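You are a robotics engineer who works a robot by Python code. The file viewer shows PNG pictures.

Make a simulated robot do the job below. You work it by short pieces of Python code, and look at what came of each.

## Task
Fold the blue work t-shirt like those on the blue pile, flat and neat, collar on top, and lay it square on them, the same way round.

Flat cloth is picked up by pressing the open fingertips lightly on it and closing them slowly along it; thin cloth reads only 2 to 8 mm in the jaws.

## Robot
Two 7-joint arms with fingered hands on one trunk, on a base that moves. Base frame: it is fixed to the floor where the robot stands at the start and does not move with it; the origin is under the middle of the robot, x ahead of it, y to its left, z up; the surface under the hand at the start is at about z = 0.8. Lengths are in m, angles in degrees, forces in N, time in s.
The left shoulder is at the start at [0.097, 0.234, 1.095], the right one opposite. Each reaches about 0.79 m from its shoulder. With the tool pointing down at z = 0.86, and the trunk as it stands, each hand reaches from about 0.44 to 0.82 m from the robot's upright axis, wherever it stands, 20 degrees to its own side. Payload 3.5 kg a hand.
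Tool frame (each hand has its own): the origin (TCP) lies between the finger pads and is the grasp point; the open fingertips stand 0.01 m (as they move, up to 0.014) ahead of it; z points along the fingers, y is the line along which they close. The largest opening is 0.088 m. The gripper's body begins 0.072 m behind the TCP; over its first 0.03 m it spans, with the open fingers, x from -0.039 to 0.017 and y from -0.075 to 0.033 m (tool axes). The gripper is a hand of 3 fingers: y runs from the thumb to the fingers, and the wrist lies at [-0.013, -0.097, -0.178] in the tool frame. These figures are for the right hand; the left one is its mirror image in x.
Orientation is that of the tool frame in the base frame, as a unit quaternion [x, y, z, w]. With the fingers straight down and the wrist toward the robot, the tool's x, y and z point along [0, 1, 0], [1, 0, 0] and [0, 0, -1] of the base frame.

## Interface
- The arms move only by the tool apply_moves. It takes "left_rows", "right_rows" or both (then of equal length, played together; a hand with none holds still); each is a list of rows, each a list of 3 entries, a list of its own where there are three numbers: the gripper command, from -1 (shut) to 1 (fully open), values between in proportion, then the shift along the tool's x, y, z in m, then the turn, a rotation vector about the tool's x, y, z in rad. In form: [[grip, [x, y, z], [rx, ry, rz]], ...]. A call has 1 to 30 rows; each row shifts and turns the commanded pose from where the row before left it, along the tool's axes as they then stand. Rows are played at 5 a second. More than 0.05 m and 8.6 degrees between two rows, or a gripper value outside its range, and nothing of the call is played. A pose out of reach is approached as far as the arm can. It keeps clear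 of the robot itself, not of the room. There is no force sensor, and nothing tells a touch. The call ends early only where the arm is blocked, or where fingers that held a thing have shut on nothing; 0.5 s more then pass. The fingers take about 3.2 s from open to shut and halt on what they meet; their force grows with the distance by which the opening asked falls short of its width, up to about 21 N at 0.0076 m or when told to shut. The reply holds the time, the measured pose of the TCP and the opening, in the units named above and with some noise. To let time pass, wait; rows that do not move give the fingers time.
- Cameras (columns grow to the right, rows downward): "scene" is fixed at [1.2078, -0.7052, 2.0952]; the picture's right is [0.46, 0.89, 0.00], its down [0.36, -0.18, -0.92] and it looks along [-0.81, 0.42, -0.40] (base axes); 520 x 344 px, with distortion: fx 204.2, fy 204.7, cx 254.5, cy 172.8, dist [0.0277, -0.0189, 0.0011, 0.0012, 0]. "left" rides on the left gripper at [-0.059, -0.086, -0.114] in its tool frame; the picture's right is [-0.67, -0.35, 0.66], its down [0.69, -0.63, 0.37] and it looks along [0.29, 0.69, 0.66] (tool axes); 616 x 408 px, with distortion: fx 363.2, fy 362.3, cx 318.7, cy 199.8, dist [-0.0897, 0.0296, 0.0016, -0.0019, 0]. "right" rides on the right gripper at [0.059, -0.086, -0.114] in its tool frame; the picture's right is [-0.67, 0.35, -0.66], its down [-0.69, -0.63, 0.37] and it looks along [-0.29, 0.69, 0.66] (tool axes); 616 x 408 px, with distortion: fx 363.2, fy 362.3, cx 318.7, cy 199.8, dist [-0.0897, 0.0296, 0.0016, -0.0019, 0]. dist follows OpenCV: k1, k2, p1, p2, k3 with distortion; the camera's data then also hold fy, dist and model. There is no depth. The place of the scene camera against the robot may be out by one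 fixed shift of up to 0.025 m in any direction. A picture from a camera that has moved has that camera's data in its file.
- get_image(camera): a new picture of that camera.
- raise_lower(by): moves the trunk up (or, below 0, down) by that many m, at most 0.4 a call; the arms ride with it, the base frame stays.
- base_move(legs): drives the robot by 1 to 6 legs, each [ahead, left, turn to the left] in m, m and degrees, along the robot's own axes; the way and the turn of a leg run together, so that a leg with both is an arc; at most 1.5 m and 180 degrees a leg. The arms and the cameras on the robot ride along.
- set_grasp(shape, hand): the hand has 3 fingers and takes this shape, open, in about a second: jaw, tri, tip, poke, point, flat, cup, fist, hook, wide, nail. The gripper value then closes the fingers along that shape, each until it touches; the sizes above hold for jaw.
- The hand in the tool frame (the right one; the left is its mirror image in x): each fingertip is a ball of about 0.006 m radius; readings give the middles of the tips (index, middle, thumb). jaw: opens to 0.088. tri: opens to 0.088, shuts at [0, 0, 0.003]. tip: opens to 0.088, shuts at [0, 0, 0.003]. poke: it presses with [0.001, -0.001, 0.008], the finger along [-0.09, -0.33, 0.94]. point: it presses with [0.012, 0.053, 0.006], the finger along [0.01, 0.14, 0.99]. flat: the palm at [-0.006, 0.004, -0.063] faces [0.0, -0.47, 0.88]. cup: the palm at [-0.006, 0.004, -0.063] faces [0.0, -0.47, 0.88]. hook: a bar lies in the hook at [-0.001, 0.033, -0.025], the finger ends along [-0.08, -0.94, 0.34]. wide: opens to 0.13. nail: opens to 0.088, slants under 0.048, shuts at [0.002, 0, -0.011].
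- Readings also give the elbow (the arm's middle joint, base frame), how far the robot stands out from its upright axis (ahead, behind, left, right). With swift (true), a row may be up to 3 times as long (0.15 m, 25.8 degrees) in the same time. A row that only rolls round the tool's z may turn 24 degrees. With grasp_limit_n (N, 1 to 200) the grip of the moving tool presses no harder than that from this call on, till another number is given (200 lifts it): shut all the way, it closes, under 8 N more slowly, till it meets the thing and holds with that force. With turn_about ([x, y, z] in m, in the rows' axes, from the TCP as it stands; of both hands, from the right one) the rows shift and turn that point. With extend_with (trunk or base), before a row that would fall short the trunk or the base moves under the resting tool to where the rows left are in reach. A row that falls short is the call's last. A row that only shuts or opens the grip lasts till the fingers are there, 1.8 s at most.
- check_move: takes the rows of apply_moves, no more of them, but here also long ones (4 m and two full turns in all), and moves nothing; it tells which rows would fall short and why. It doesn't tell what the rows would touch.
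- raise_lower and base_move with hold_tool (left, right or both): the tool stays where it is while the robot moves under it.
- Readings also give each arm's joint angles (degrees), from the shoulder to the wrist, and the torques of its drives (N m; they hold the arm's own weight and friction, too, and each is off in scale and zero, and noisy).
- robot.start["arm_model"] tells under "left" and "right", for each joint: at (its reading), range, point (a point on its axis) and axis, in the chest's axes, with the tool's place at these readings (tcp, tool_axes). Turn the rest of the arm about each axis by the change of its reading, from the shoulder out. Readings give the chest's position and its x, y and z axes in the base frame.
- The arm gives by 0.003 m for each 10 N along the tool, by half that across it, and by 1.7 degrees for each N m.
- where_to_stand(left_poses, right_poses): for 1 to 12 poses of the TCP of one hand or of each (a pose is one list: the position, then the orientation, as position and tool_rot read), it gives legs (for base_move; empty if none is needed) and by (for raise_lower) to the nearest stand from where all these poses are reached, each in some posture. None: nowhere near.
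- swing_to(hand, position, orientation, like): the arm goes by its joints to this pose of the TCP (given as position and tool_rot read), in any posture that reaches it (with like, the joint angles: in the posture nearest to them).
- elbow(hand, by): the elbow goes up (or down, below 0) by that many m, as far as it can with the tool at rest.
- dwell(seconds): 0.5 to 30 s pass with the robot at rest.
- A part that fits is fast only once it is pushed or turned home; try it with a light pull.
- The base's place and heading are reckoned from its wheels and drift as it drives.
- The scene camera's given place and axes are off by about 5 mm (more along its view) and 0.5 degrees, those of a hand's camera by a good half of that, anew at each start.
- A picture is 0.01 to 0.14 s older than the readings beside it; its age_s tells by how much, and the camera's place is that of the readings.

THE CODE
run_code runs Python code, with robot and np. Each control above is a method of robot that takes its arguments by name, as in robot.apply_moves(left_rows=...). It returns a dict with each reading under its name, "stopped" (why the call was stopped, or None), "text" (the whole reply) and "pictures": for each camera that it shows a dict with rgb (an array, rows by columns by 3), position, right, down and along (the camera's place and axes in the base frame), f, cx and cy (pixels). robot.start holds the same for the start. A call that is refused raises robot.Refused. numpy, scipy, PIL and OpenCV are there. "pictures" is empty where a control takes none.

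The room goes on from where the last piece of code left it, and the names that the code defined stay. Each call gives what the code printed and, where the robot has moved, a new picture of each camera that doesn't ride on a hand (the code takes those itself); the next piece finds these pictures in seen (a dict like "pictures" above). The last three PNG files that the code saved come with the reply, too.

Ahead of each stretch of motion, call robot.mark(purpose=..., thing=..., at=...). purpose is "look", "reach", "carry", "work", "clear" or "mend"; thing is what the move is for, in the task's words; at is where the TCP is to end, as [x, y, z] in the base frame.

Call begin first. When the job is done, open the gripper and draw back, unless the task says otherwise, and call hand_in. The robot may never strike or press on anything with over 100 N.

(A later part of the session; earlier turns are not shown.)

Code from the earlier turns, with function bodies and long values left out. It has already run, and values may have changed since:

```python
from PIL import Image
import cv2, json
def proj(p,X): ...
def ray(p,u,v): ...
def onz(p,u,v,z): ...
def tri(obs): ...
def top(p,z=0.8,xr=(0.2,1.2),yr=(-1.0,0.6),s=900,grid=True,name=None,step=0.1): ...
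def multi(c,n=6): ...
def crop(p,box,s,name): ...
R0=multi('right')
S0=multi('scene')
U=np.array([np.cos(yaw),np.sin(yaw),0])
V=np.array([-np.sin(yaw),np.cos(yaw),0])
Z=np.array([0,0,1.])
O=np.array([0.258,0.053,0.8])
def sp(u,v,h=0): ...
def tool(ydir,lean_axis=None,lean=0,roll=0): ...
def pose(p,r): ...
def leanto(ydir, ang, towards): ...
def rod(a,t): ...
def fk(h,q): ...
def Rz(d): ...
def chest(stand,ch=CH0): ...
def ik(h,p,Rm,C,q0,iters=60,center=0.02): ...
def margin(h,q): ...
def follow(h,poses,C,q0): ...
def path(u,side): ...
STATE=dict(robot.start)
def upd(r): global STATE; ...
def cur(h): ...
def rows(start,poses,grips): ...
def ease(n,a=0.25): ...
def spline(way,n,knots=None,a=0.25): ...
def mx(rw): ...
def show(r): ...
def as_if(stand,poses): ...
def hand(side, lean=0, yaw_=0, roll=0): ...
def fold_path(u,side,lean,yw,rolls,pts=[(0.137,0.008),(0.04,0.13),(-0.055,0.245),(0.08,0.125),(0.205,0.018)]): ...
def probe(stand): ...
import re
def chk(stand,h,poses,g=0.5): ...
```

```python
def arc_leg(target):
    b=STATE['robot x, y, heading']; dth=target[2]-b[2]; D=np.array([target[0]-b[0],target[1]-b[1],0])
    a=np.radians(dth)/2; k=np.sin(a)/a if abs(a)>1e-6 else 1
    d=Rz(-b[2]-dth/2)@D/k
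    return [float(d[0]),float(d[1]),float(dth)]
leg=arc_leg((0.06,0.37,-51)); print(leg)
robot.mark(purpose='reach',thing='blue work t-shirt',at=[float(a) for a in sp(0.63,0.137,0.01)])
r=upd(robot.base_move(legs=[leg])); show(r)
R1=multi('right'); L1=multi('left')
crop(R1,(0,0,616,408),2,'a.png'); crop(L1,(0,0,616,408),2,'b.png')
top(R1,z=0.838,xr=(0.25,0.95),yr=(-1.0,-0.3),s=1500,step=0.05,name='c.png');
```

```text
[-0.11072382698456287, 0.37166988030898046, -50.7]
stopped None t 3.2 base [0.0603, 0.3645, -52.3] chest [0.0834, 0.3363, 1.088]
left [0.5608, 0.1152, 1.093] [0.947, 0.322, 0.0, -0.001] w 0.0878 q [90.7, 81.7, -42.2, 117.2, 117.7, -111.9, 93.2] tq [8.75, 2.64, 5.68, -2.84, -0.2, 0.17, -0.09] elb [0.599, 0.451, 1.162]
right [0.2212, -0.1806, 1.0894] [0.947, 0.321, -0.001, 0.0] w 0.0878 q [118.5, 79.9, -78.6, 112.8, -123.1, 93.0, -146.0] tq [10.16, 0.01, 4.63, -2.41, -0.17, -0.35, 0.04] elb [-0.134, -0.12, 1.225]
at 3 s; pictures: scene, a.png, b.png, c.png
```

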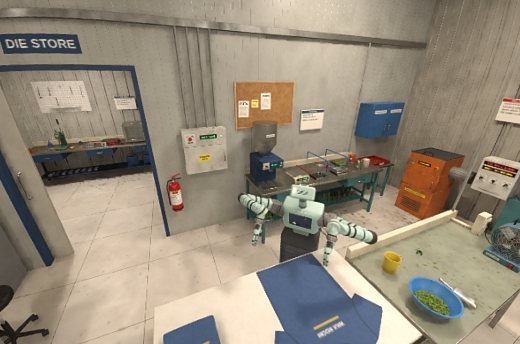

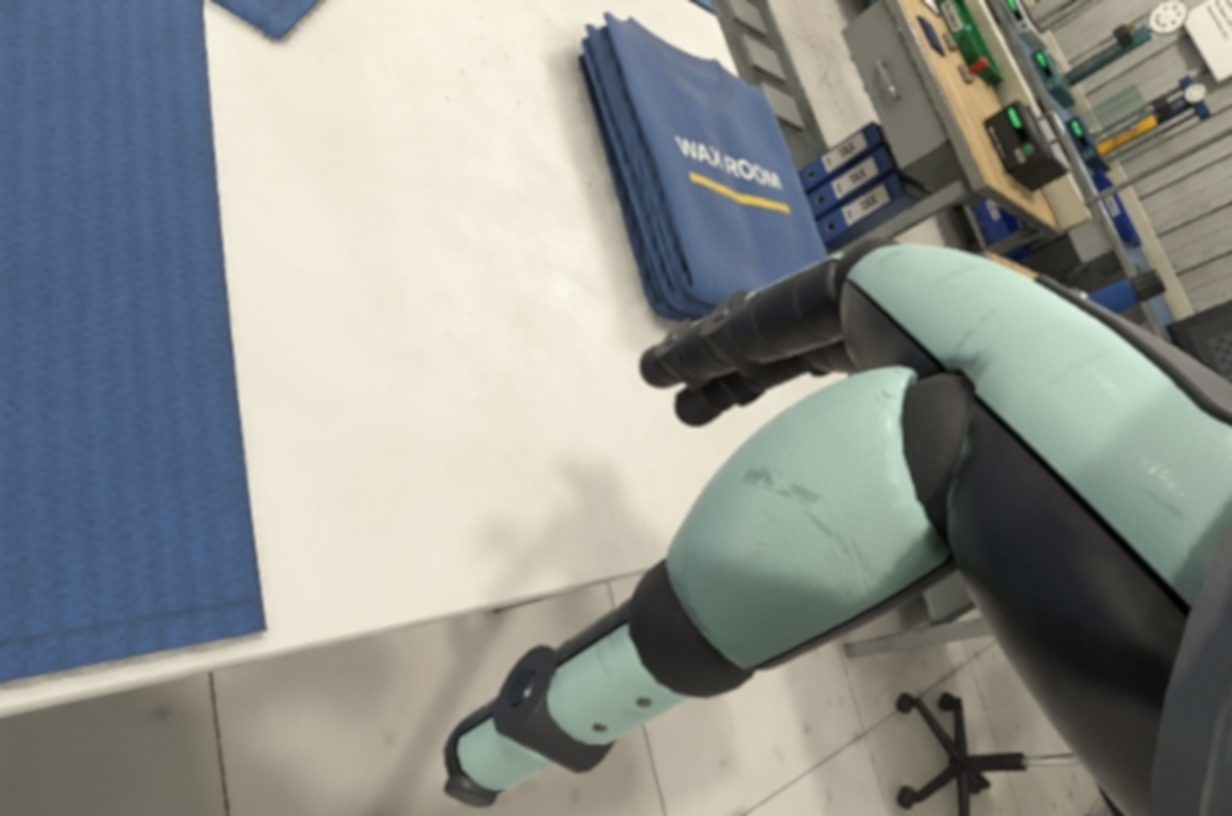

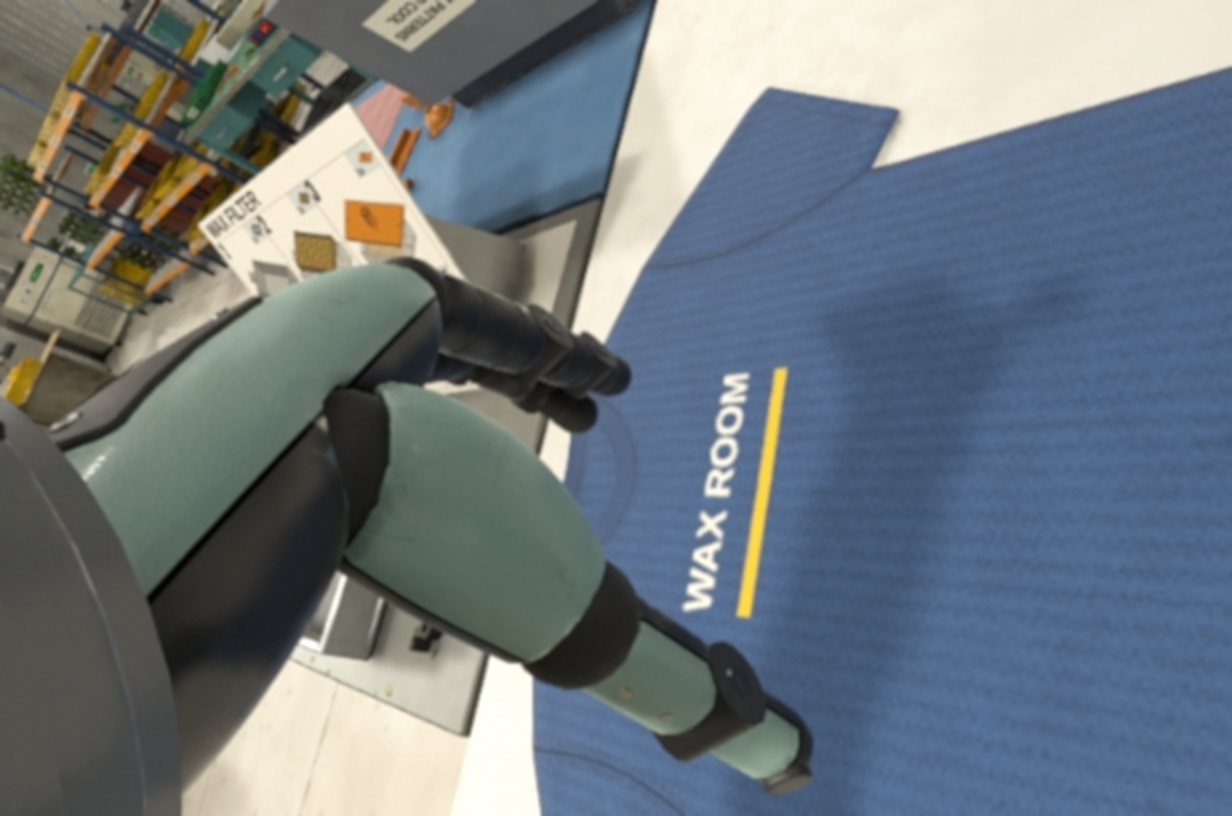

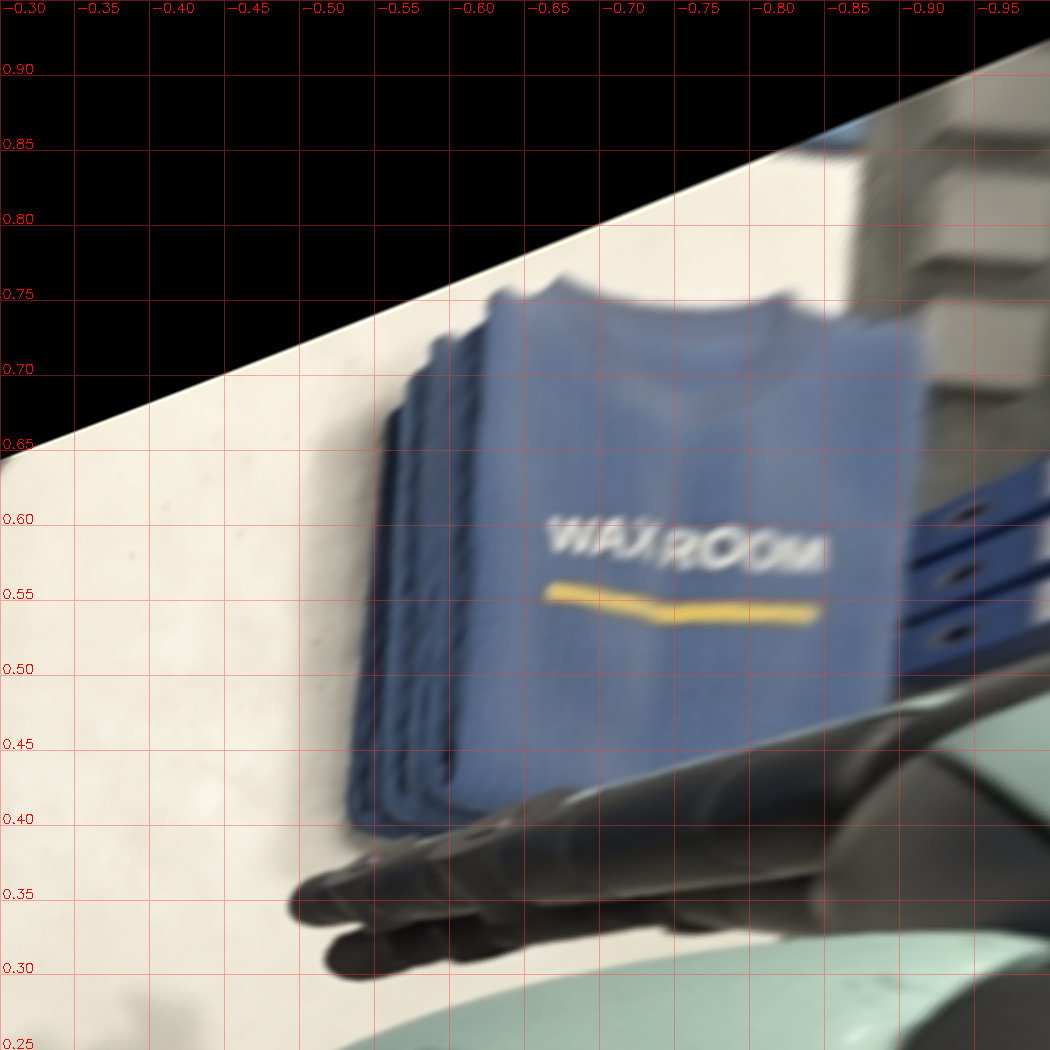

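```python
crop(R1,(280,0,430,170),7,'a.png')
a=top(L1,z=0.803,xr=(0.2,1.0),yr=(-0.42,0.42),s=1400,step=0.05,grid=False);b=top(R1,z=0.803,xr=(0.2,1.0),yr=(-0.42,0.42),s=1400,step=0.05)
a2=top(L1,z=0.803,xr=(0.2,1.0),yr=(-0.42,0.42),s=1400,step=0.05)
m=(a.sum(2)>0)[...,None]
Image.fromarray(np.where(m,a2,b)).save('b.png')
print(tri([(R0,(370+578/8),(345+178/8)),(R1,609/2,13/2)]))
print(tri([(S0,140+310/5+0,230+562/5),(R1,692/2,177/2)]))
```

```text
(array([ 0.74571324, -0.63201985,  0.84984465]), [array([-4.3, -1.7]), array([ 3.3, -0.8])])
(array([ 0.53183812, -0.65213595,  0.85750558]), [array([2. , 1.4]), array([5.5, 3. ])])
at 3 s; pictures: a.png, b.png
```

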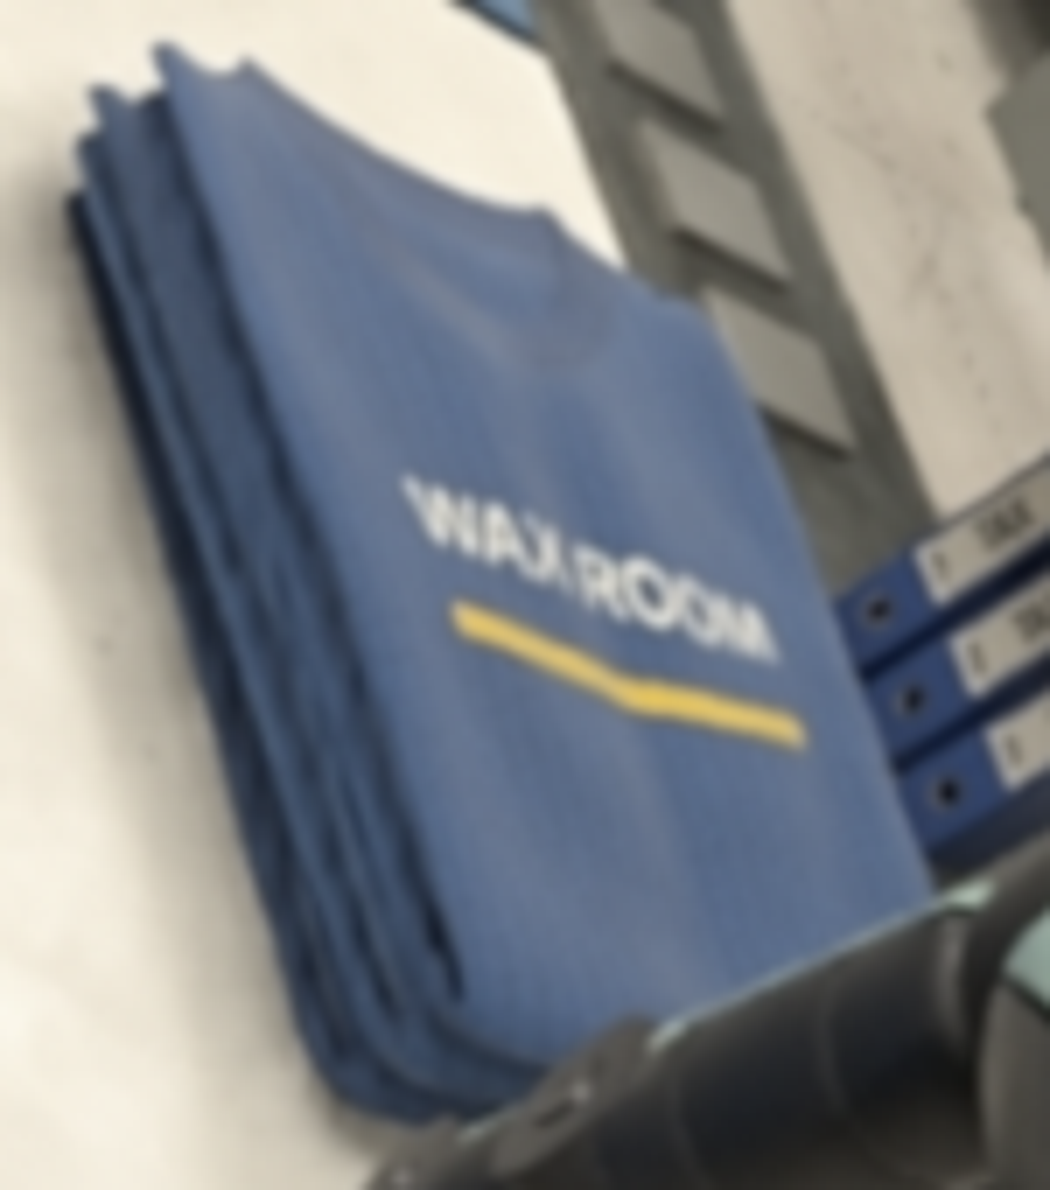

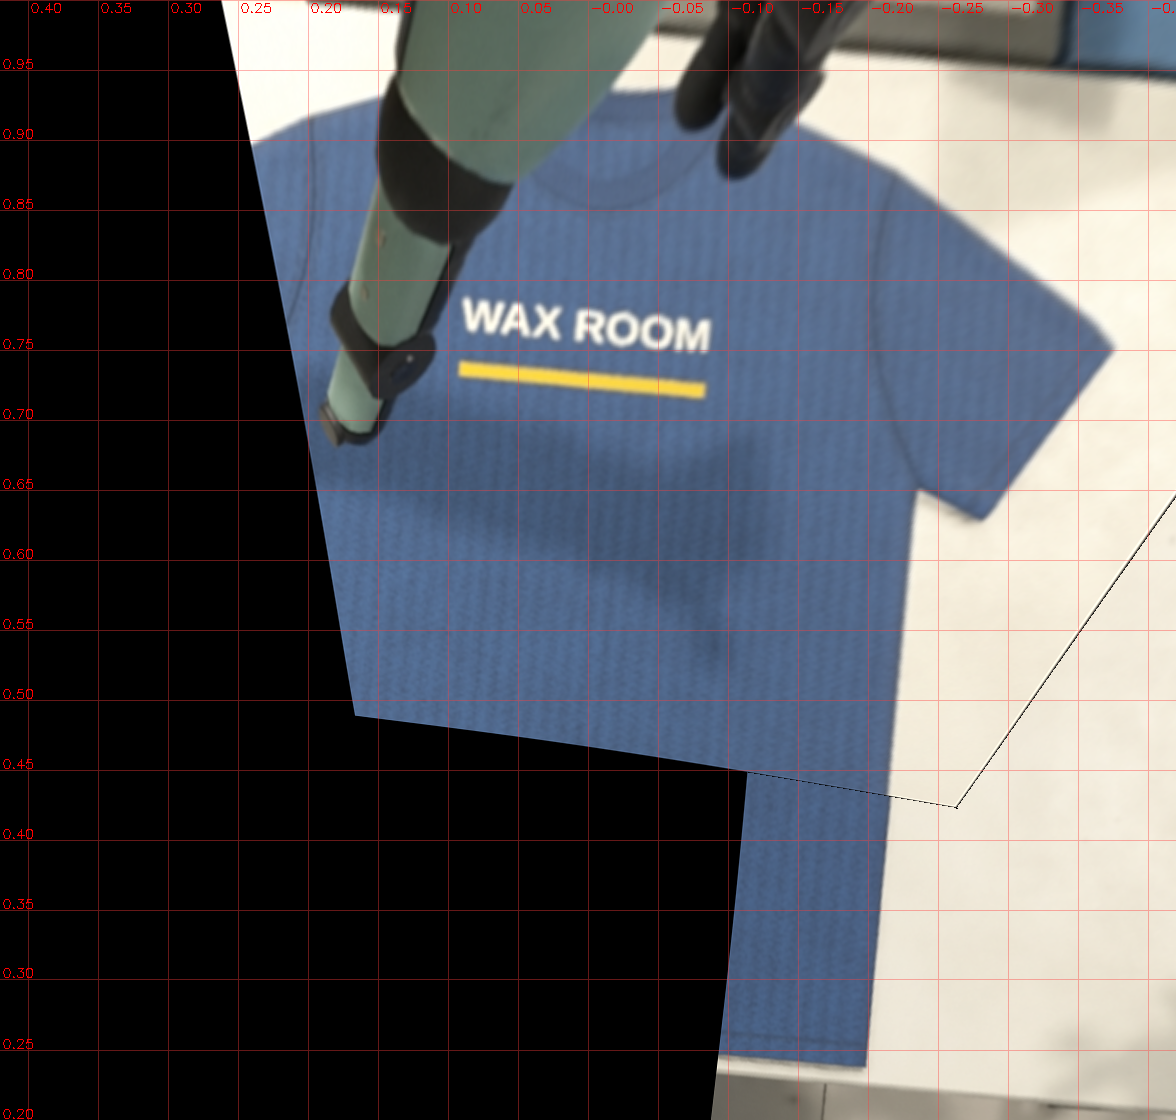

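```python
def setframe(o,y):
    global O,U,V
    O=np.array(o,float); a=np.radians(y); U=np.array([np.cos(a),np.sin(a),0]); V=np.array([-np.sin(a),np.cos(a),0])
setframe([0.2605,0.049,0.8],-5.2)
def G(w): return float(np.clip(2*w/0.088-1,-1,1))
def play(l=None,r=None,gl=None,gr=None,check=True,startl=None,startr=None,**kw):
    d={}
    if l is not None: d['left_rows']=rows(startl or cur('left'),l,gl)
    if r is not None: d['right_rows']=rows(startr or cur('right'),r,gr)
    print({k:mx(v) for k,v in d.items()})
    if check:
        t=robot.check_move(**d)['text']
        if 'fall short' in t:
            print(t); raise RuntimeError('short')
    res=upd(robot.apply_moves(**d,**kw)); show(res); return res
VC=0.142
pl=(sp(0.632,VC,0.05),hand(1,28,5)); pr=(sp(0.045,VC-0.012,0.05),hand(1,0,0))
n=14
l=spline([cur('left'),(sp(0.58,VC,0.13),hand(1,22,12)),pl],n); r=spline([cur('right'),(sp(0.045,0.05,0.14),hand(1,0,10)),pr],n)
g=list(np.linspace(1,G(0.066),8))+[G(0.066)]*6
robot.mark(purpose='reach',thing='blue work t-shirt, left crease at shoulder and hem',at=[float(a) for a in sp(0.632,VC,0.008)])
play(l,r,g,g)
L2=multi('left');R2=multi('right')
crop(L2,(0,0,616,408),2,'a.png'); crop(R2,(0,0,616,408),2,'b.png')
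```

```text
{'left_rows': (np.float64(0.0399), np.float64(4.2)), 'right_rows': (np.float64(0.0406), np.float64(3.9))}
stopped None t 7.2 base [0.0603, 0.3645, -52.3] chest [0.0851, 0.3371, 1.0879]
left [0.902, 0.1338, 0.8513] [0.971, -0.001, 0.241, 0.0] w 0.0667 q [60.8, 59.0, -23.8, 44.9, 92.2, -59.7, -46.7] tq [12.25, 7.52, 4.52, 3.04, 0.16, 0.39, -0.1] elb [0.595, 0.404, 1.012]
right [0.316, 0.1749, 0.8517] [0.999, -0.042, -0.002, 0.002] w 0.0652 q [118.1, 1.2, -91.0, 105.8, -140.1, 130.1, -57.1] tq [9.82, 4.25, 4.47, -0.47, 0.0, 0.05, 0.11] elb [0.21, 0.028, 1.143]
["left joints allow a turn about the tool's z of: [10.0, -140.0]", "right joints allow a turn about the tool's z of: [240.0, -140.0]"]
at 7 s; pictures: scene, a.png, b.png
```

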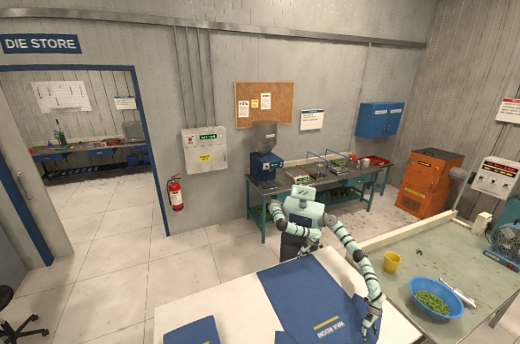

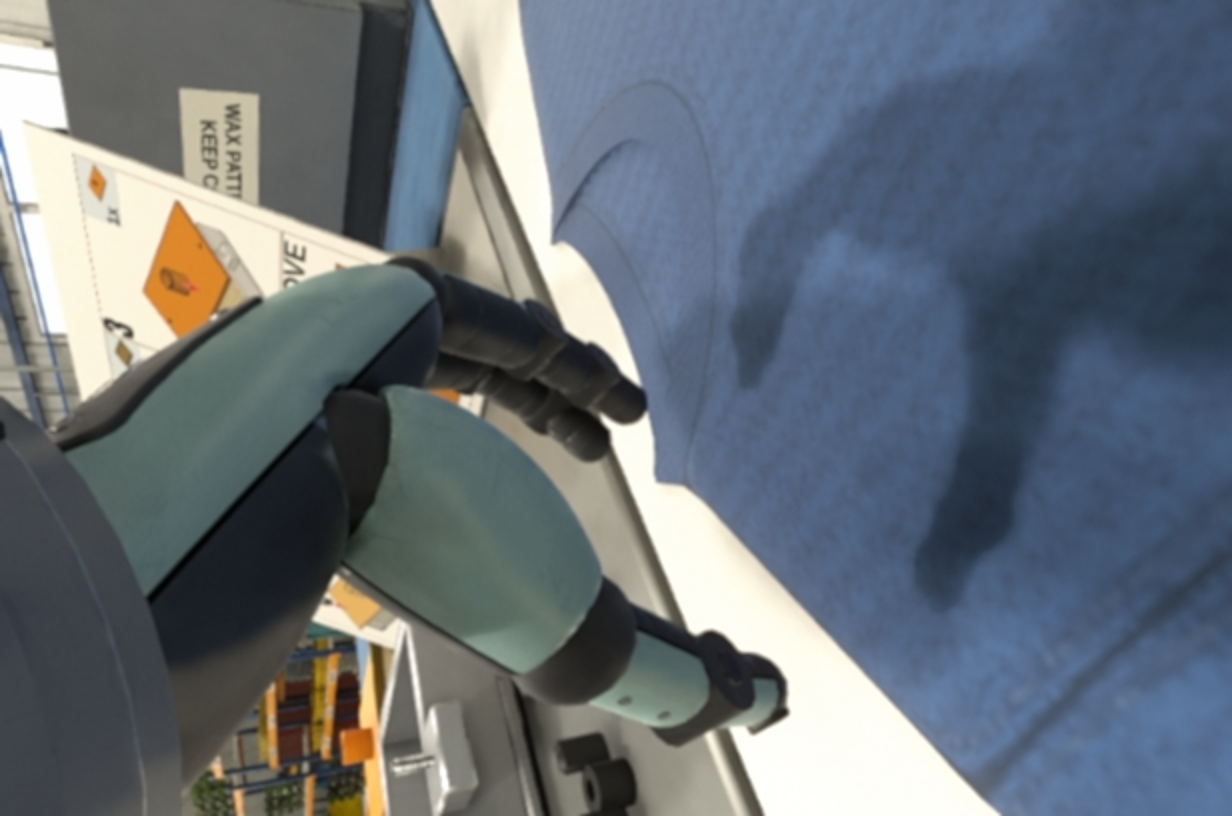

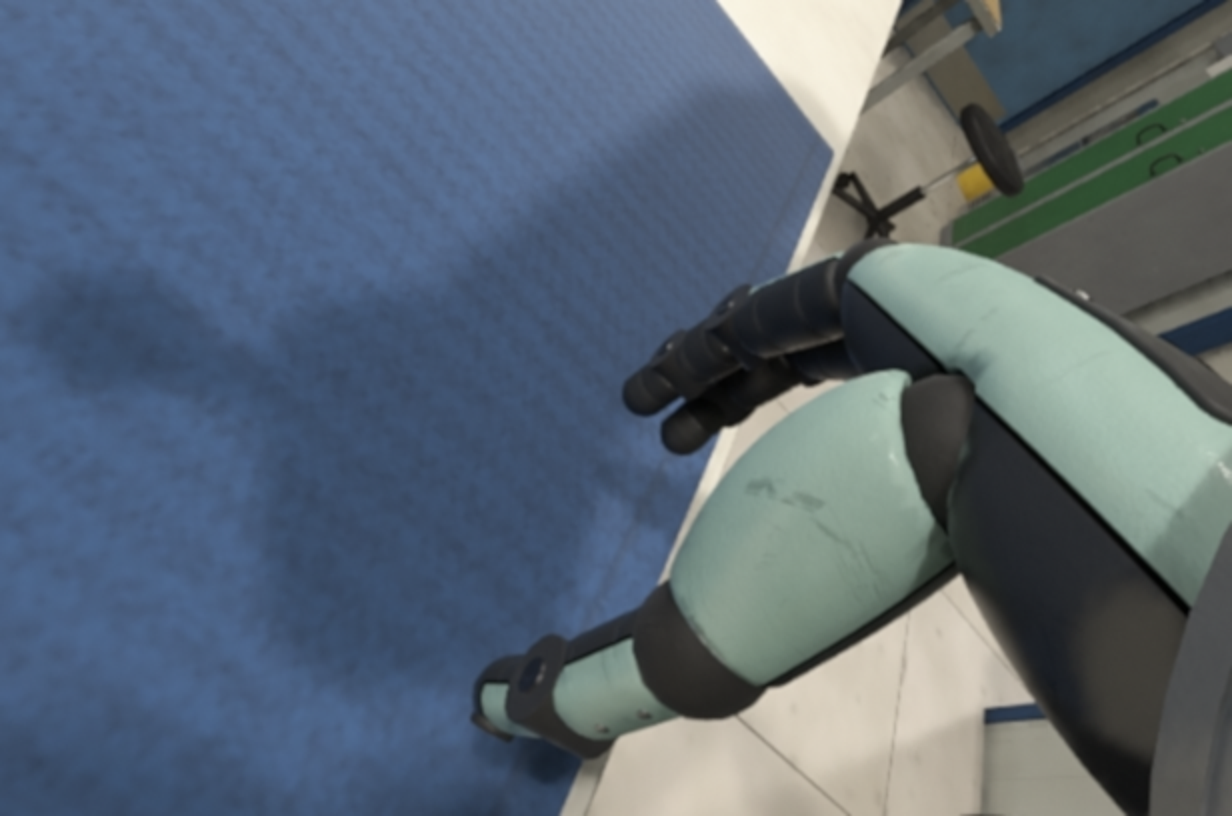

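```python
print(tri([(L2,976/2,789/2),(L1,534/2,749/2)]))
print(tri([(R2,832/2,152/2),(R1,265/2,629/2)]))
for z in (0.798,0.803,0.808):
    a=onz(L2,657/2,481/2,z); b=onz(L2,552/2,243/2,z); print(z,a.round(4),b.round(4),np.linalg.norm(a-b).round(4))
crop(L2,(260,20,380,260),5,'a.png')
a=top(L2,z=0.803,xr=(0.8,1.0),yr=(-0.15,0.25),s=2500,step=0.05);b=top(L1,z=0.803,xr=(0.8,1.0),yr=(-0.15,0.25),s=2500,step=0.05)
Image.fromarray(np.vstack([a,b])).save('b.png')
top(R2,z=0.803,xr=(0.2,0.5),yr=(-0.25,0.3),s=2000,step=0.05,name='c.png')
print(STATE['left_fingertips'],STATE['right_fingertips'])
```

```text
(array([0.90657963, 0.19723374, 0.81056204]), [array([ 0.9, -0.2]), array([-0.2, -0.1])])
(array([ 0.2375171 , -0.19746431,  0.80545333]), [array([-0.1, -0.1]), array([-0. ,  0.2])])
0.798 [0.9671 0.0562 0.798 ] [ 0.9523 -0.0992  0.798 ] 0.1561
0.803 [0.9603 0.0627 0.803 ] [ 0.9461 -0.0865  0.803 ] 0.1499
0.808 [0.9536 0.0692 0.808 ] [ 0.94   -0.0739  0.808 ] 0.1437
[[-0.0052, 0.0391, 0.005], [0.0087, 0.0384, 0.0034], [0.0002, -0.0402, 0.003]] [[0.0056, 0.0387, 0.0039], [-0.0089, 0.0388, 0.0031], [-0.0002, -0.0391, 0.0022]]
at 7 s; pictures: a.png, b.png, c.png
```

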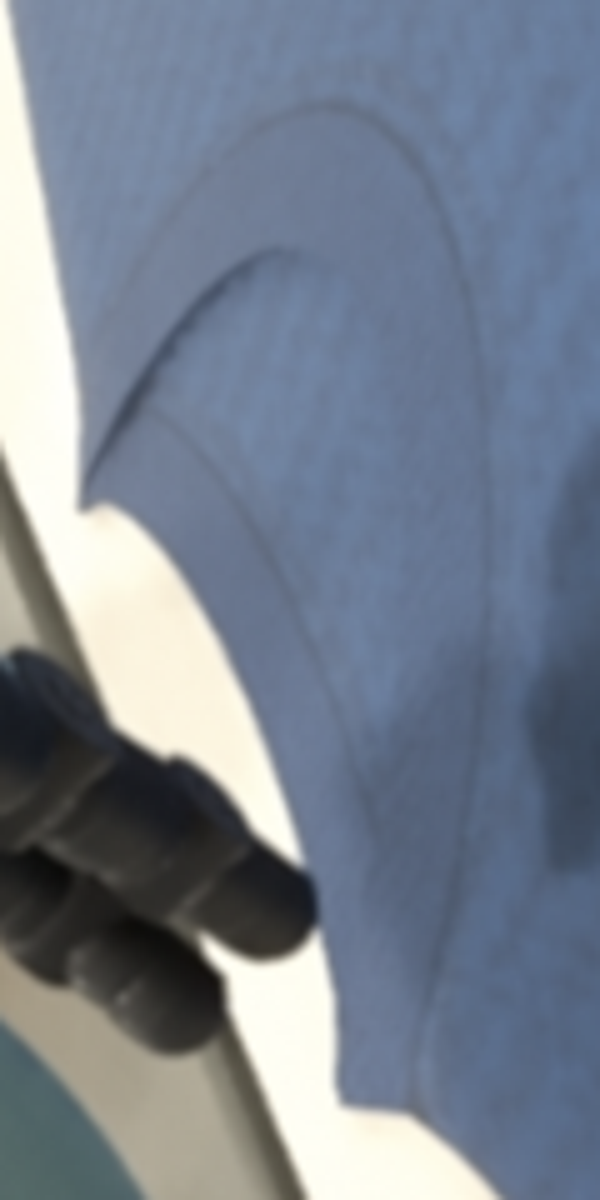

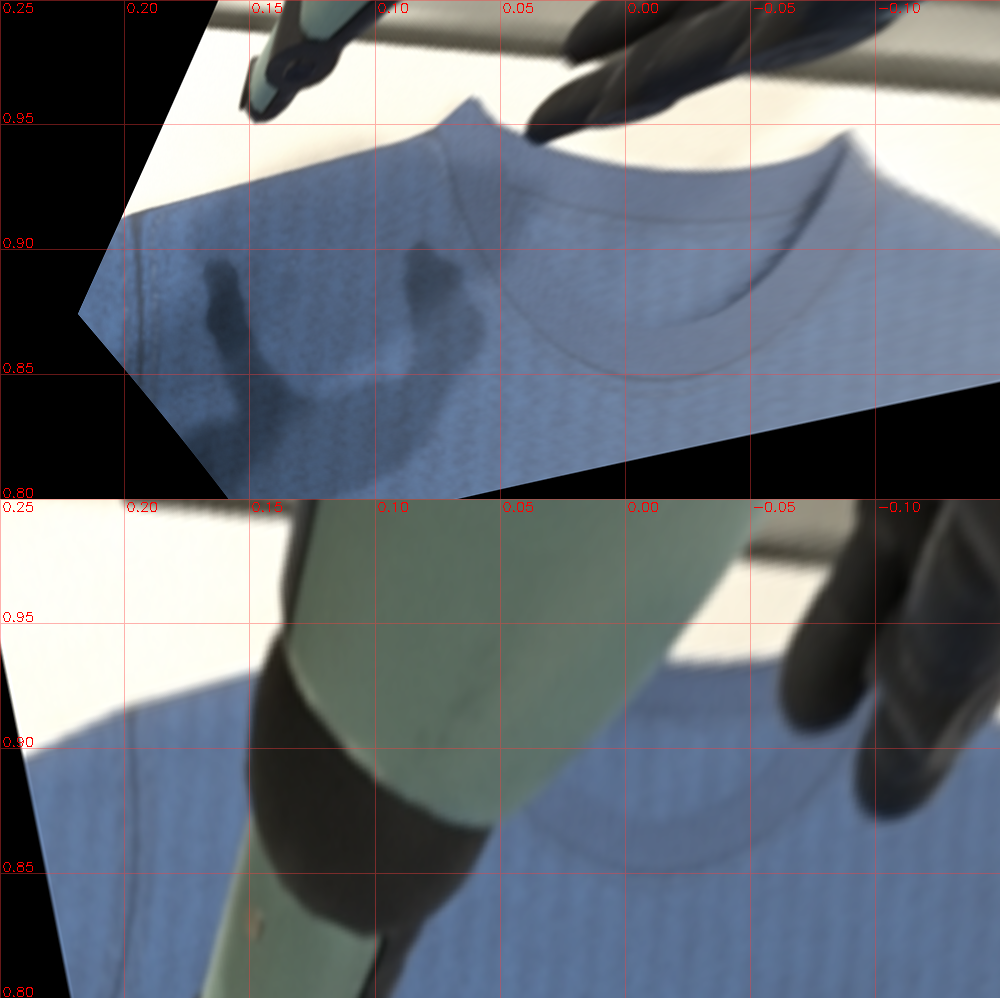

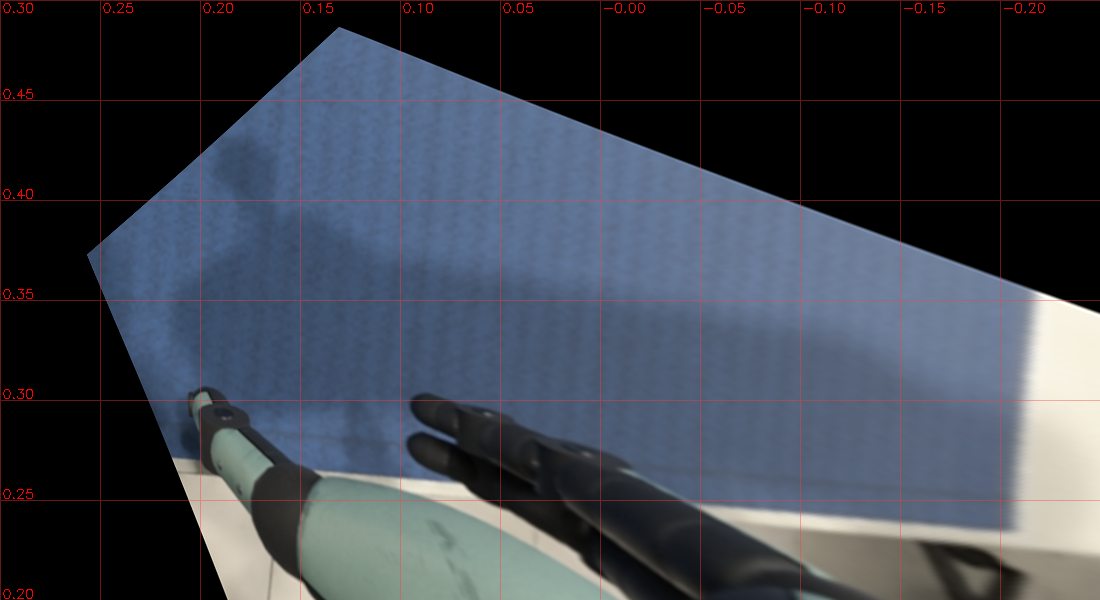

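```python
pl=(sp(0.635,VC,0.0115),hand(1,28,5,2.5)); pr=(sp(0.04,VC,0.0105),hand(1,0,0,0.7))
l=spline([cur('left'),pl],7,a=0.5); r=spline([cur('right'),pr],7,a=0.5)
res=play(l,r,G(0.066),G(0.066))
print(STATE['left_fingertips'],STATE['right_fingertips'])
def snap(s=2):
    global Lc,Rc
    Lc=multi('left',3);Rc=multi('right',3)
    crop(Lc,(0,0,616,408),s,'a.png'); crop(Rc,(0,0,616,408),s,'b.png')
snap()
```

```text
{'left_rows': (np.float64(0.0089), np.float64(0.6)), 'right_rows': (np.float64(0.0096), np.float64(0.1))}
stopped None t 8.9 base [0.0603, 0.3645, -52.3] chest [0.0851, 0.3369, 1.0873]
left [0.9053, 0.1331, 0.812] [0.97, 0.004, 0.244, 0.021] w 0.0667 q [58.9, 55.3, -21.5, 39.5, 93.4, -53.7, -55.7] tq [11.85, 7.58, 3.73, 3.01, 0.1, 0.36, -0.08] elb [0.589, 0.396, 0.993]
right [0.3134, 0.1865, 0.8113] [0.999, -0.047, 0.001, 0.003] w 0.0652 q [110.7, -3.3, -93.2, 102.8, -148.9, 134.1, -57.4] tq [9.38, 2.03, 4.38, 0.65, 0.19, -0.08, 0.05] elb [0.216, 0.035, 1.097]
["left joints allow a turn about the tool's z of: [10.0, -20.0]", "right joints allow a turn about the tool's z of: [230.0, -90.0]"]
[[-0.0052, 0.0391, 0.005], [0.0087, 0.0384, 0.0034], [0.0002, -0.0402, 0.003]] [[0.0056, 0.0387, 0.0039], [-0.0089, 0.0388, 0.0031], [-0.0002, -0.0391, 0.0022]]
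at 9 s; pictures: scene, a.png, b.png
```

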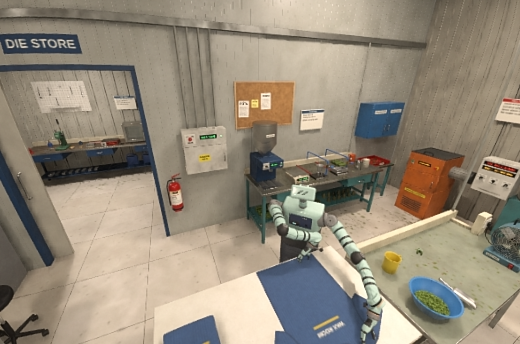

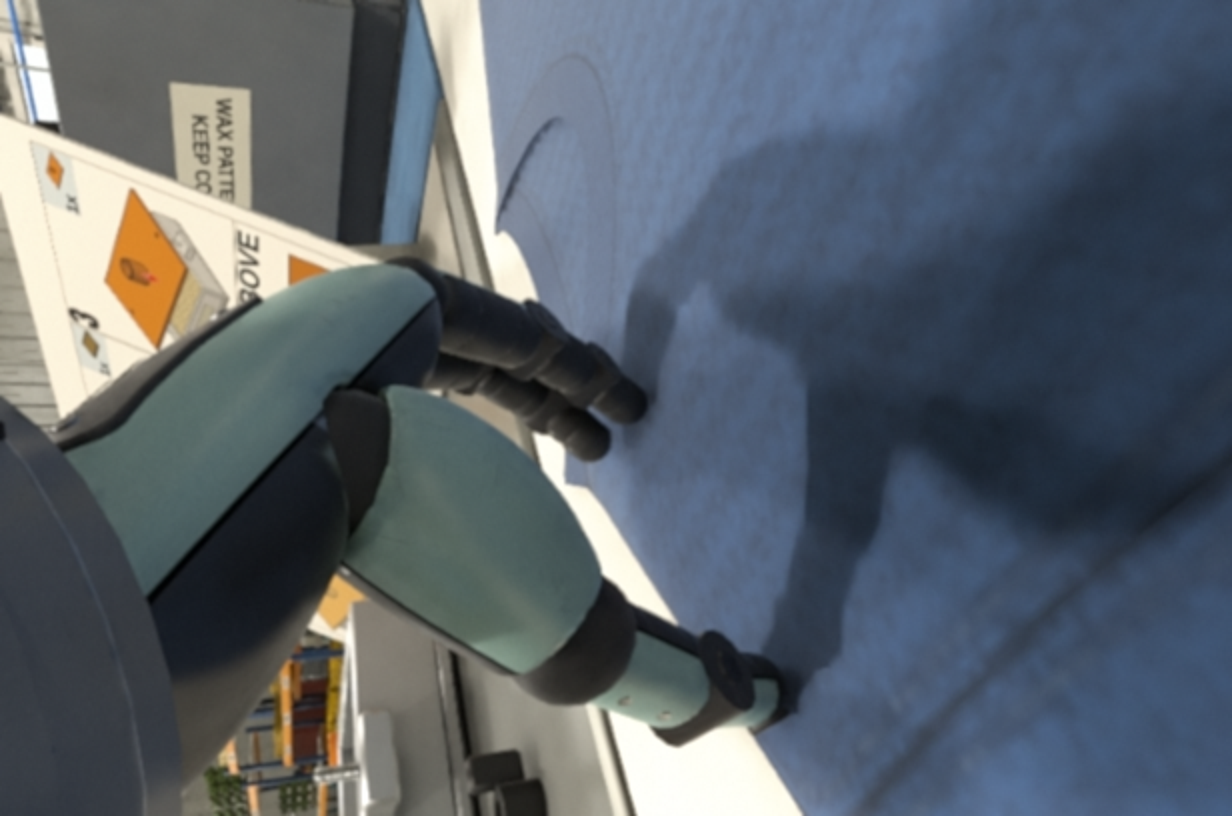

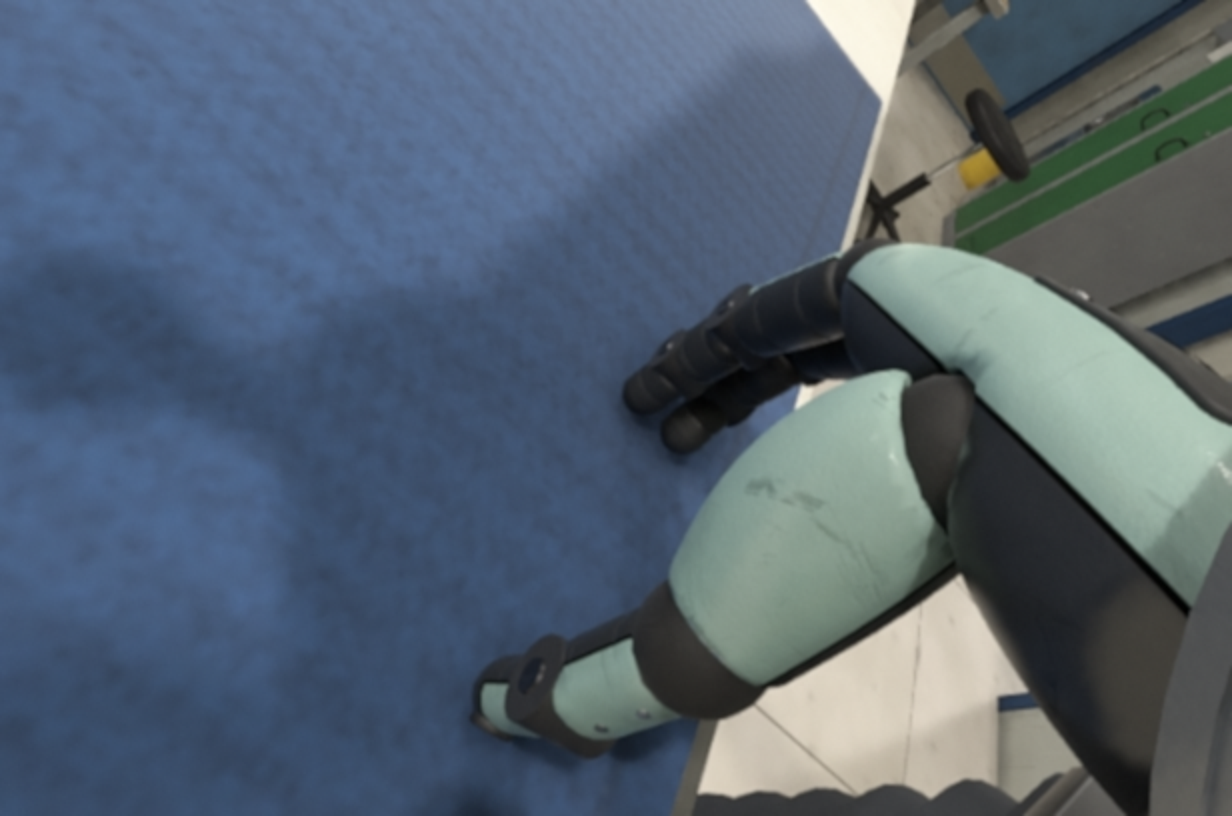

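```python
def hp(im,s1=1.5,s2=10):
    g=np.log(im.astype(np.float32).mean(2)+5); return cv2.GaussianBlur(g,(0,0),s1)-cv2.GaussianBlur(g,(0,0),s2)
def zscan(p,q,xr,yr,zs,s=2500):
    out=[]
    for z in zs:
        a=top(p,z,xr,yr,s,grid=False); b=top(q,z,xr,yr,s,grid=False)
        m=(a[...,2].astype(int)-a[...,0]>22)&(b[...,2].astype(int)-b[...,0]>22)
        m=cv2.erode(m.astype(np.uint8),np.ones((25,25)))>0
        A=np.clip(hp(a),-.03,.03)[m];B=np.clip(hp(b),-.03,.03)[m]
        out.append(np.corrcoef(A,B)[0,1])
    return np.array(out)
zs=np.arange(0.794,0.8141,0.001)
for nm,p,q,xr,yr in(('L',L2,Lc,(0.83,0.93),(0.04,0.2)),('R',R2,Rc,(0.3,0.42),(0.1,0.24))):
    o=zscan(p,q,xr,yr,zs); print(nm,zs[o.argmax()],o.round(2))
for h,p in(('left',Lc),('right',Rc)):
    P_,Rr=cur(h); T=P_+Rr.apply(STATE[h+'_fingertips']); print(h,T.round(4).tolist(),(proj(p,T)*2).round(0).tolist())
```

```text
L 0.802 [ 0.15  0.18  0.21  0.25  0.29  0.35  0.4   0.44  0.44  0.4   0.35  0.25
  0.16  0.08  0.02 -0.03 -0.06 -0.07 -0.09 -0.08 -0.07]
R 0.806 [0.07 0.11 0.17 0.23 0.29 0.36 0.42 0.49 0.56 0.61 0.66 0.69 0.7  0.69
 0.66 0.6  0.53 0.45 0.36 0.26 0.17]
left [[0.903, 0.0937, 0.8068], [0.9145, 0.0948, 0.8148], [0.907, 0.1732, 0.8077]] [[631.0, 406.0], [590.0, 443.0], [758.0, 710.0]]
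right [[0.3153, 0.1474, 0.8076], [0.3009, 0.1487, 0.8084], [0.3169, 0.2254, 0.8089]] [[639.0, 407.0], [679.0, 445.0], [514.0, 706.0]]
at 9 s; pictures: none, as the robot has not moved
```

```python
def lift(h,dz,n=2): p,r=cur(h); return [(p+Z*dz*(i+1)/n,r) for i in range(n)]
robot.mark(purpose='work',thing='blue work t-shirt, pinch the left crease',at=[float(a) for a in sp(0.635,VC,0.008)])
res=play(lift('left',-0.003,1),lift('right',-0.003,1),G(0.066),G(0.066))
print(STATE['left_fingertips'],STATE['right_fingertips'])
```

```text
{'left_rows': (np.float64(0.003), np.float64(0.0)), 'right_rows': (np.float64(0.003), np.float64(0.0))}
stopped None t 9.5 base [0.0603, 0.3645, -52.3] chest [0.0838, 0.3372, 1.0875]
left [0.9046, 0.1327, 0.8109] [0.969, 0.004, 0.244, 0.02] w 0.0667 q [59.1, 55.0, -21.5, 38.7, 93.3, -53.4, -56.2] tq [9.82, 6.59, 2.61, 2.38, 0.06, 0.12, 0.0] elb [0.589, 0.394, 0.993]
right [0.3134, 0.1868, 0.8104] [0.999, -0.047, 0.001, 0.004] w 0.0646 q [110.7, -3.6, -93.4, 102.4, -148.9, 133.9, -57.5] tq [8.06, 1.31, 2.96, 0.49, 0.62, -0.42, -0.01] elb [0.216, 0.036, 1.096]
["left joints allow a turn about the tool's z of: [10.0, -20.0]", "right joints allow a turn about the tool's z of: [230.0, -80.0]"]
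[[-0.0039, 0.0391, 0.0043], [0.0087, 0.0384, 0.0034], [0.0007, -0.0403, 0.0025]] [[0.0048, 0.0394, 0.0027], [-0.0089, 0.0388, 0.0031], [-0.0002, -0.0391, 0.0022]]
at 9 s; pictures: scene
```

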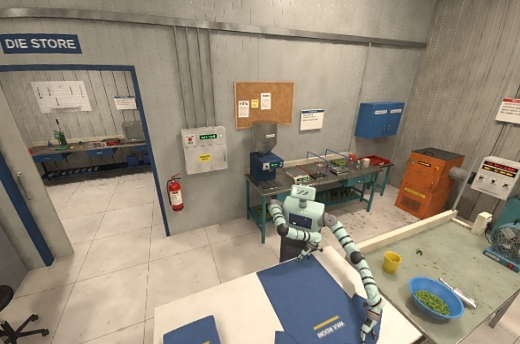

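```python
def grip_rows(g0,g1,n,extra=2): return [[float(g),[0,0,0],[0,0,0]] for g in list(np.linspace(g0,g1,n+1)[1:])+[g1]*extra]
rw=grip_rows(G(0.066),-1,13,2)
r=upd(robot.apply_moves(left_rows=rw,right_rows=rw)); show(r)
print(STATE['left_fingertips'],STATE['right_fingertips'])
snap()
```

```text
stopped None t 14.7 base [0.0602, 0.3645, -52.3] chest [0.0835, 0.3372, 1.0873]
left [0.9042, 0.1325, 0.8112] [0.97, 0.004, 0.244, 0.022] w 0.0097 q [59.0, 55.0, -21.3, 38.8, 93.6, -53.5, -56.5] tq [9.34, 7.56, 2.43, 2.15, -0.07, 0.0, -0.02] elb [0.589, 0.394, 0.992]
right [0.3129, 0.187, 0.8103] [0.999, -0.049, 0.002, 0.005] w 0.0101 q [110.7, -3.6, -93.5, 102.4, -148.9, 134.0, -57.2] tq [8.66, 1.85, 3.35, -0.21, 0.0, -0.55, -0.02] elb [0.217, 0.037, 1.096]
["left joints allow a turn about the tool's z of: [10.0, -20.0]", "right joints allow a turn about the tool's z of: [230.0, -80.0]"]
[[-0.0027, 0.0109, 0.0025], [0.0102, 0.0091, 0.0031], [-0.0014, -0.0047, 0.0004]] [[0.0087, 0.009, 0.0028], [-0.0093, 0.0101, 0.0021], [0.0034, -0.0051, 0.0001]]
at 15 s; pictures: scene, a.png, b.png
```

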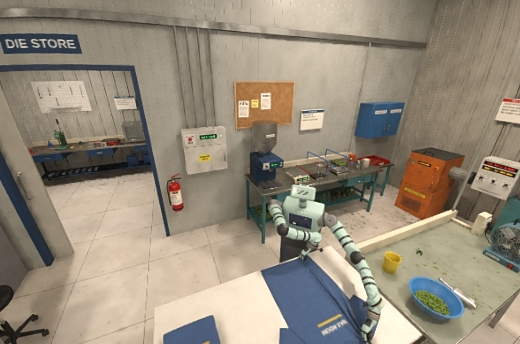

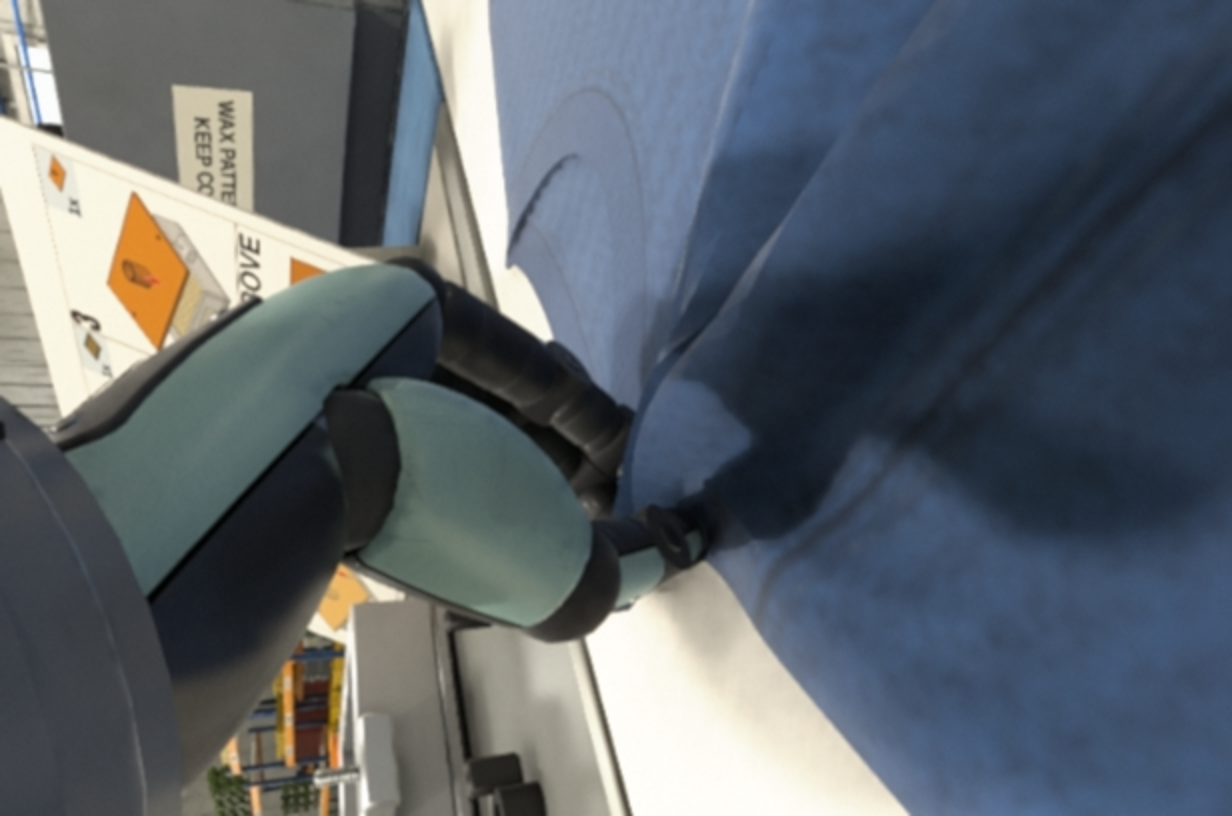

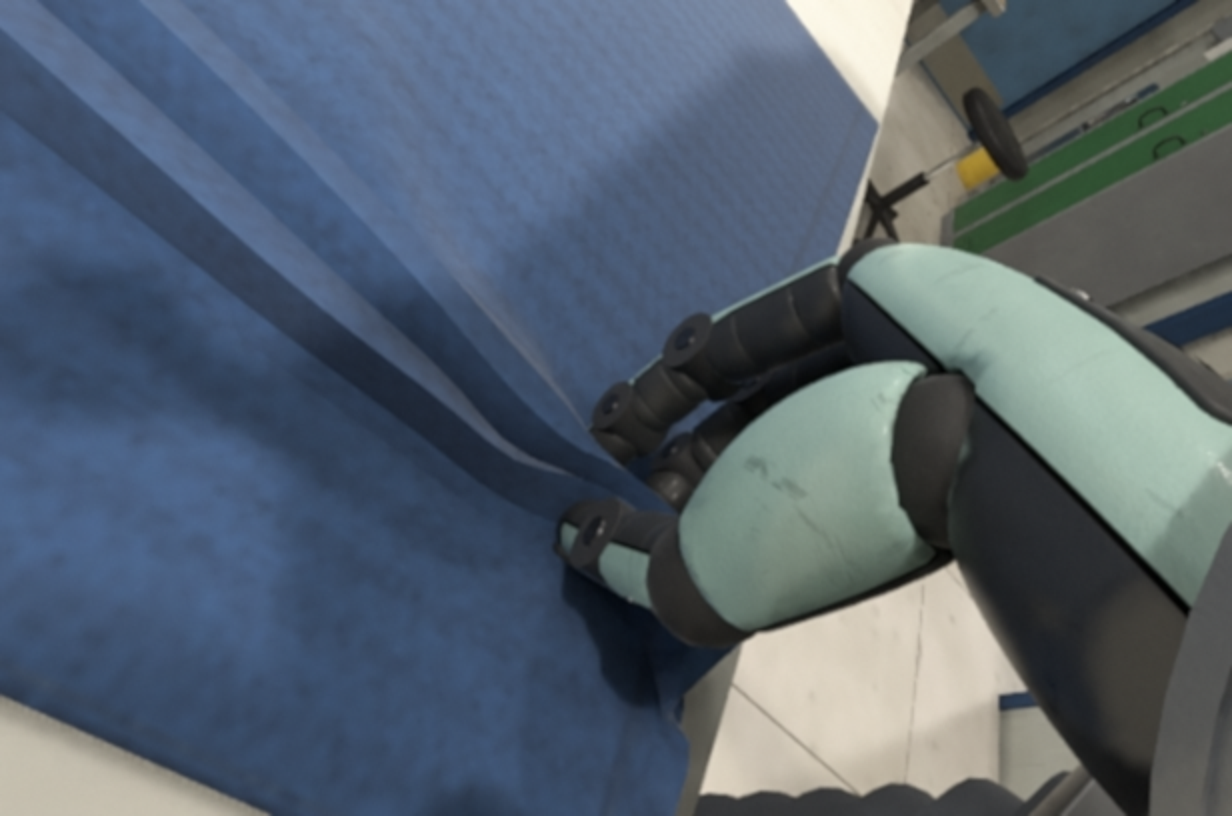

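```python
n=16
l=spline([cur('left'),(sp(0.636,VC-0.025,0.05),hand(1,30,5,8)),(sp(0.636,0.035,0.145),hand(1,39,5,26)),(sp(0.636,-0.065,0.232),hand(1,48,5,45))],n,a=0.3)
r=spline([cur('right'),(sp(0.038,VC-0.025,0.05),hand(1,0,0,2)),(sp(0.038,0.035,0.145),hand(1,0,0,5)),(sp(0.038,-0.065,0.225),hand(1,0,0,10))],n,a=0.3)
robot.mark(purpose='work',thing='blue work t-shirt, fold the left side under',at=[float(a) for a in l[-1][0]])
play(l,r,-1,-1); snap()
def scene(box=(140,220,440,344),s=5,name='c.png'):
    global Sc
    Sc=multi('scene',5); crop(Sc,box,s,name)
scene()
```

```text
{'left_rows': (np.float64(0.0244), np.float64(3.9)), 'right_rows': (np.float64(0.0241), np.float64(0.9))}
stopped None t 18.5 base [0.0603, 0.3645, -52.3] chest [0.0846, 0.3357, 1.0882]
left [0.8919, -0.074, 1.0294] [0.845, 0.155, 0.374, 0.35] w 0.0072 q [76.8, 41.8, -21.5, 35.8, 76.5, -8.3, -56.6] tq [15.35, 6.83, 3.43, 4.99, 0.05, 0.63, -0.08] elb [0.566, 0.295, 1.03]
right [0.2941, -0.0198, 1.0218] [0.995, -0.045, -0.005, 0.084] w 0.0065 q [138.4, 37.5, -97.9, 115.0, -132.3, 125.1, -83.2] tq [11.99, 3.35, 3.53, -1.82, 0.07, 0.26, 0.06] elb [0.073, -0.046, 1.292]
["left joints allow a turn about the tool's z of: [0.0, 0.0]", "right joints allow a turn about the tool's z of: [270.0, -100.0]"]
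at 19 s; pictures: scene, a.png, b.png, c.png
```

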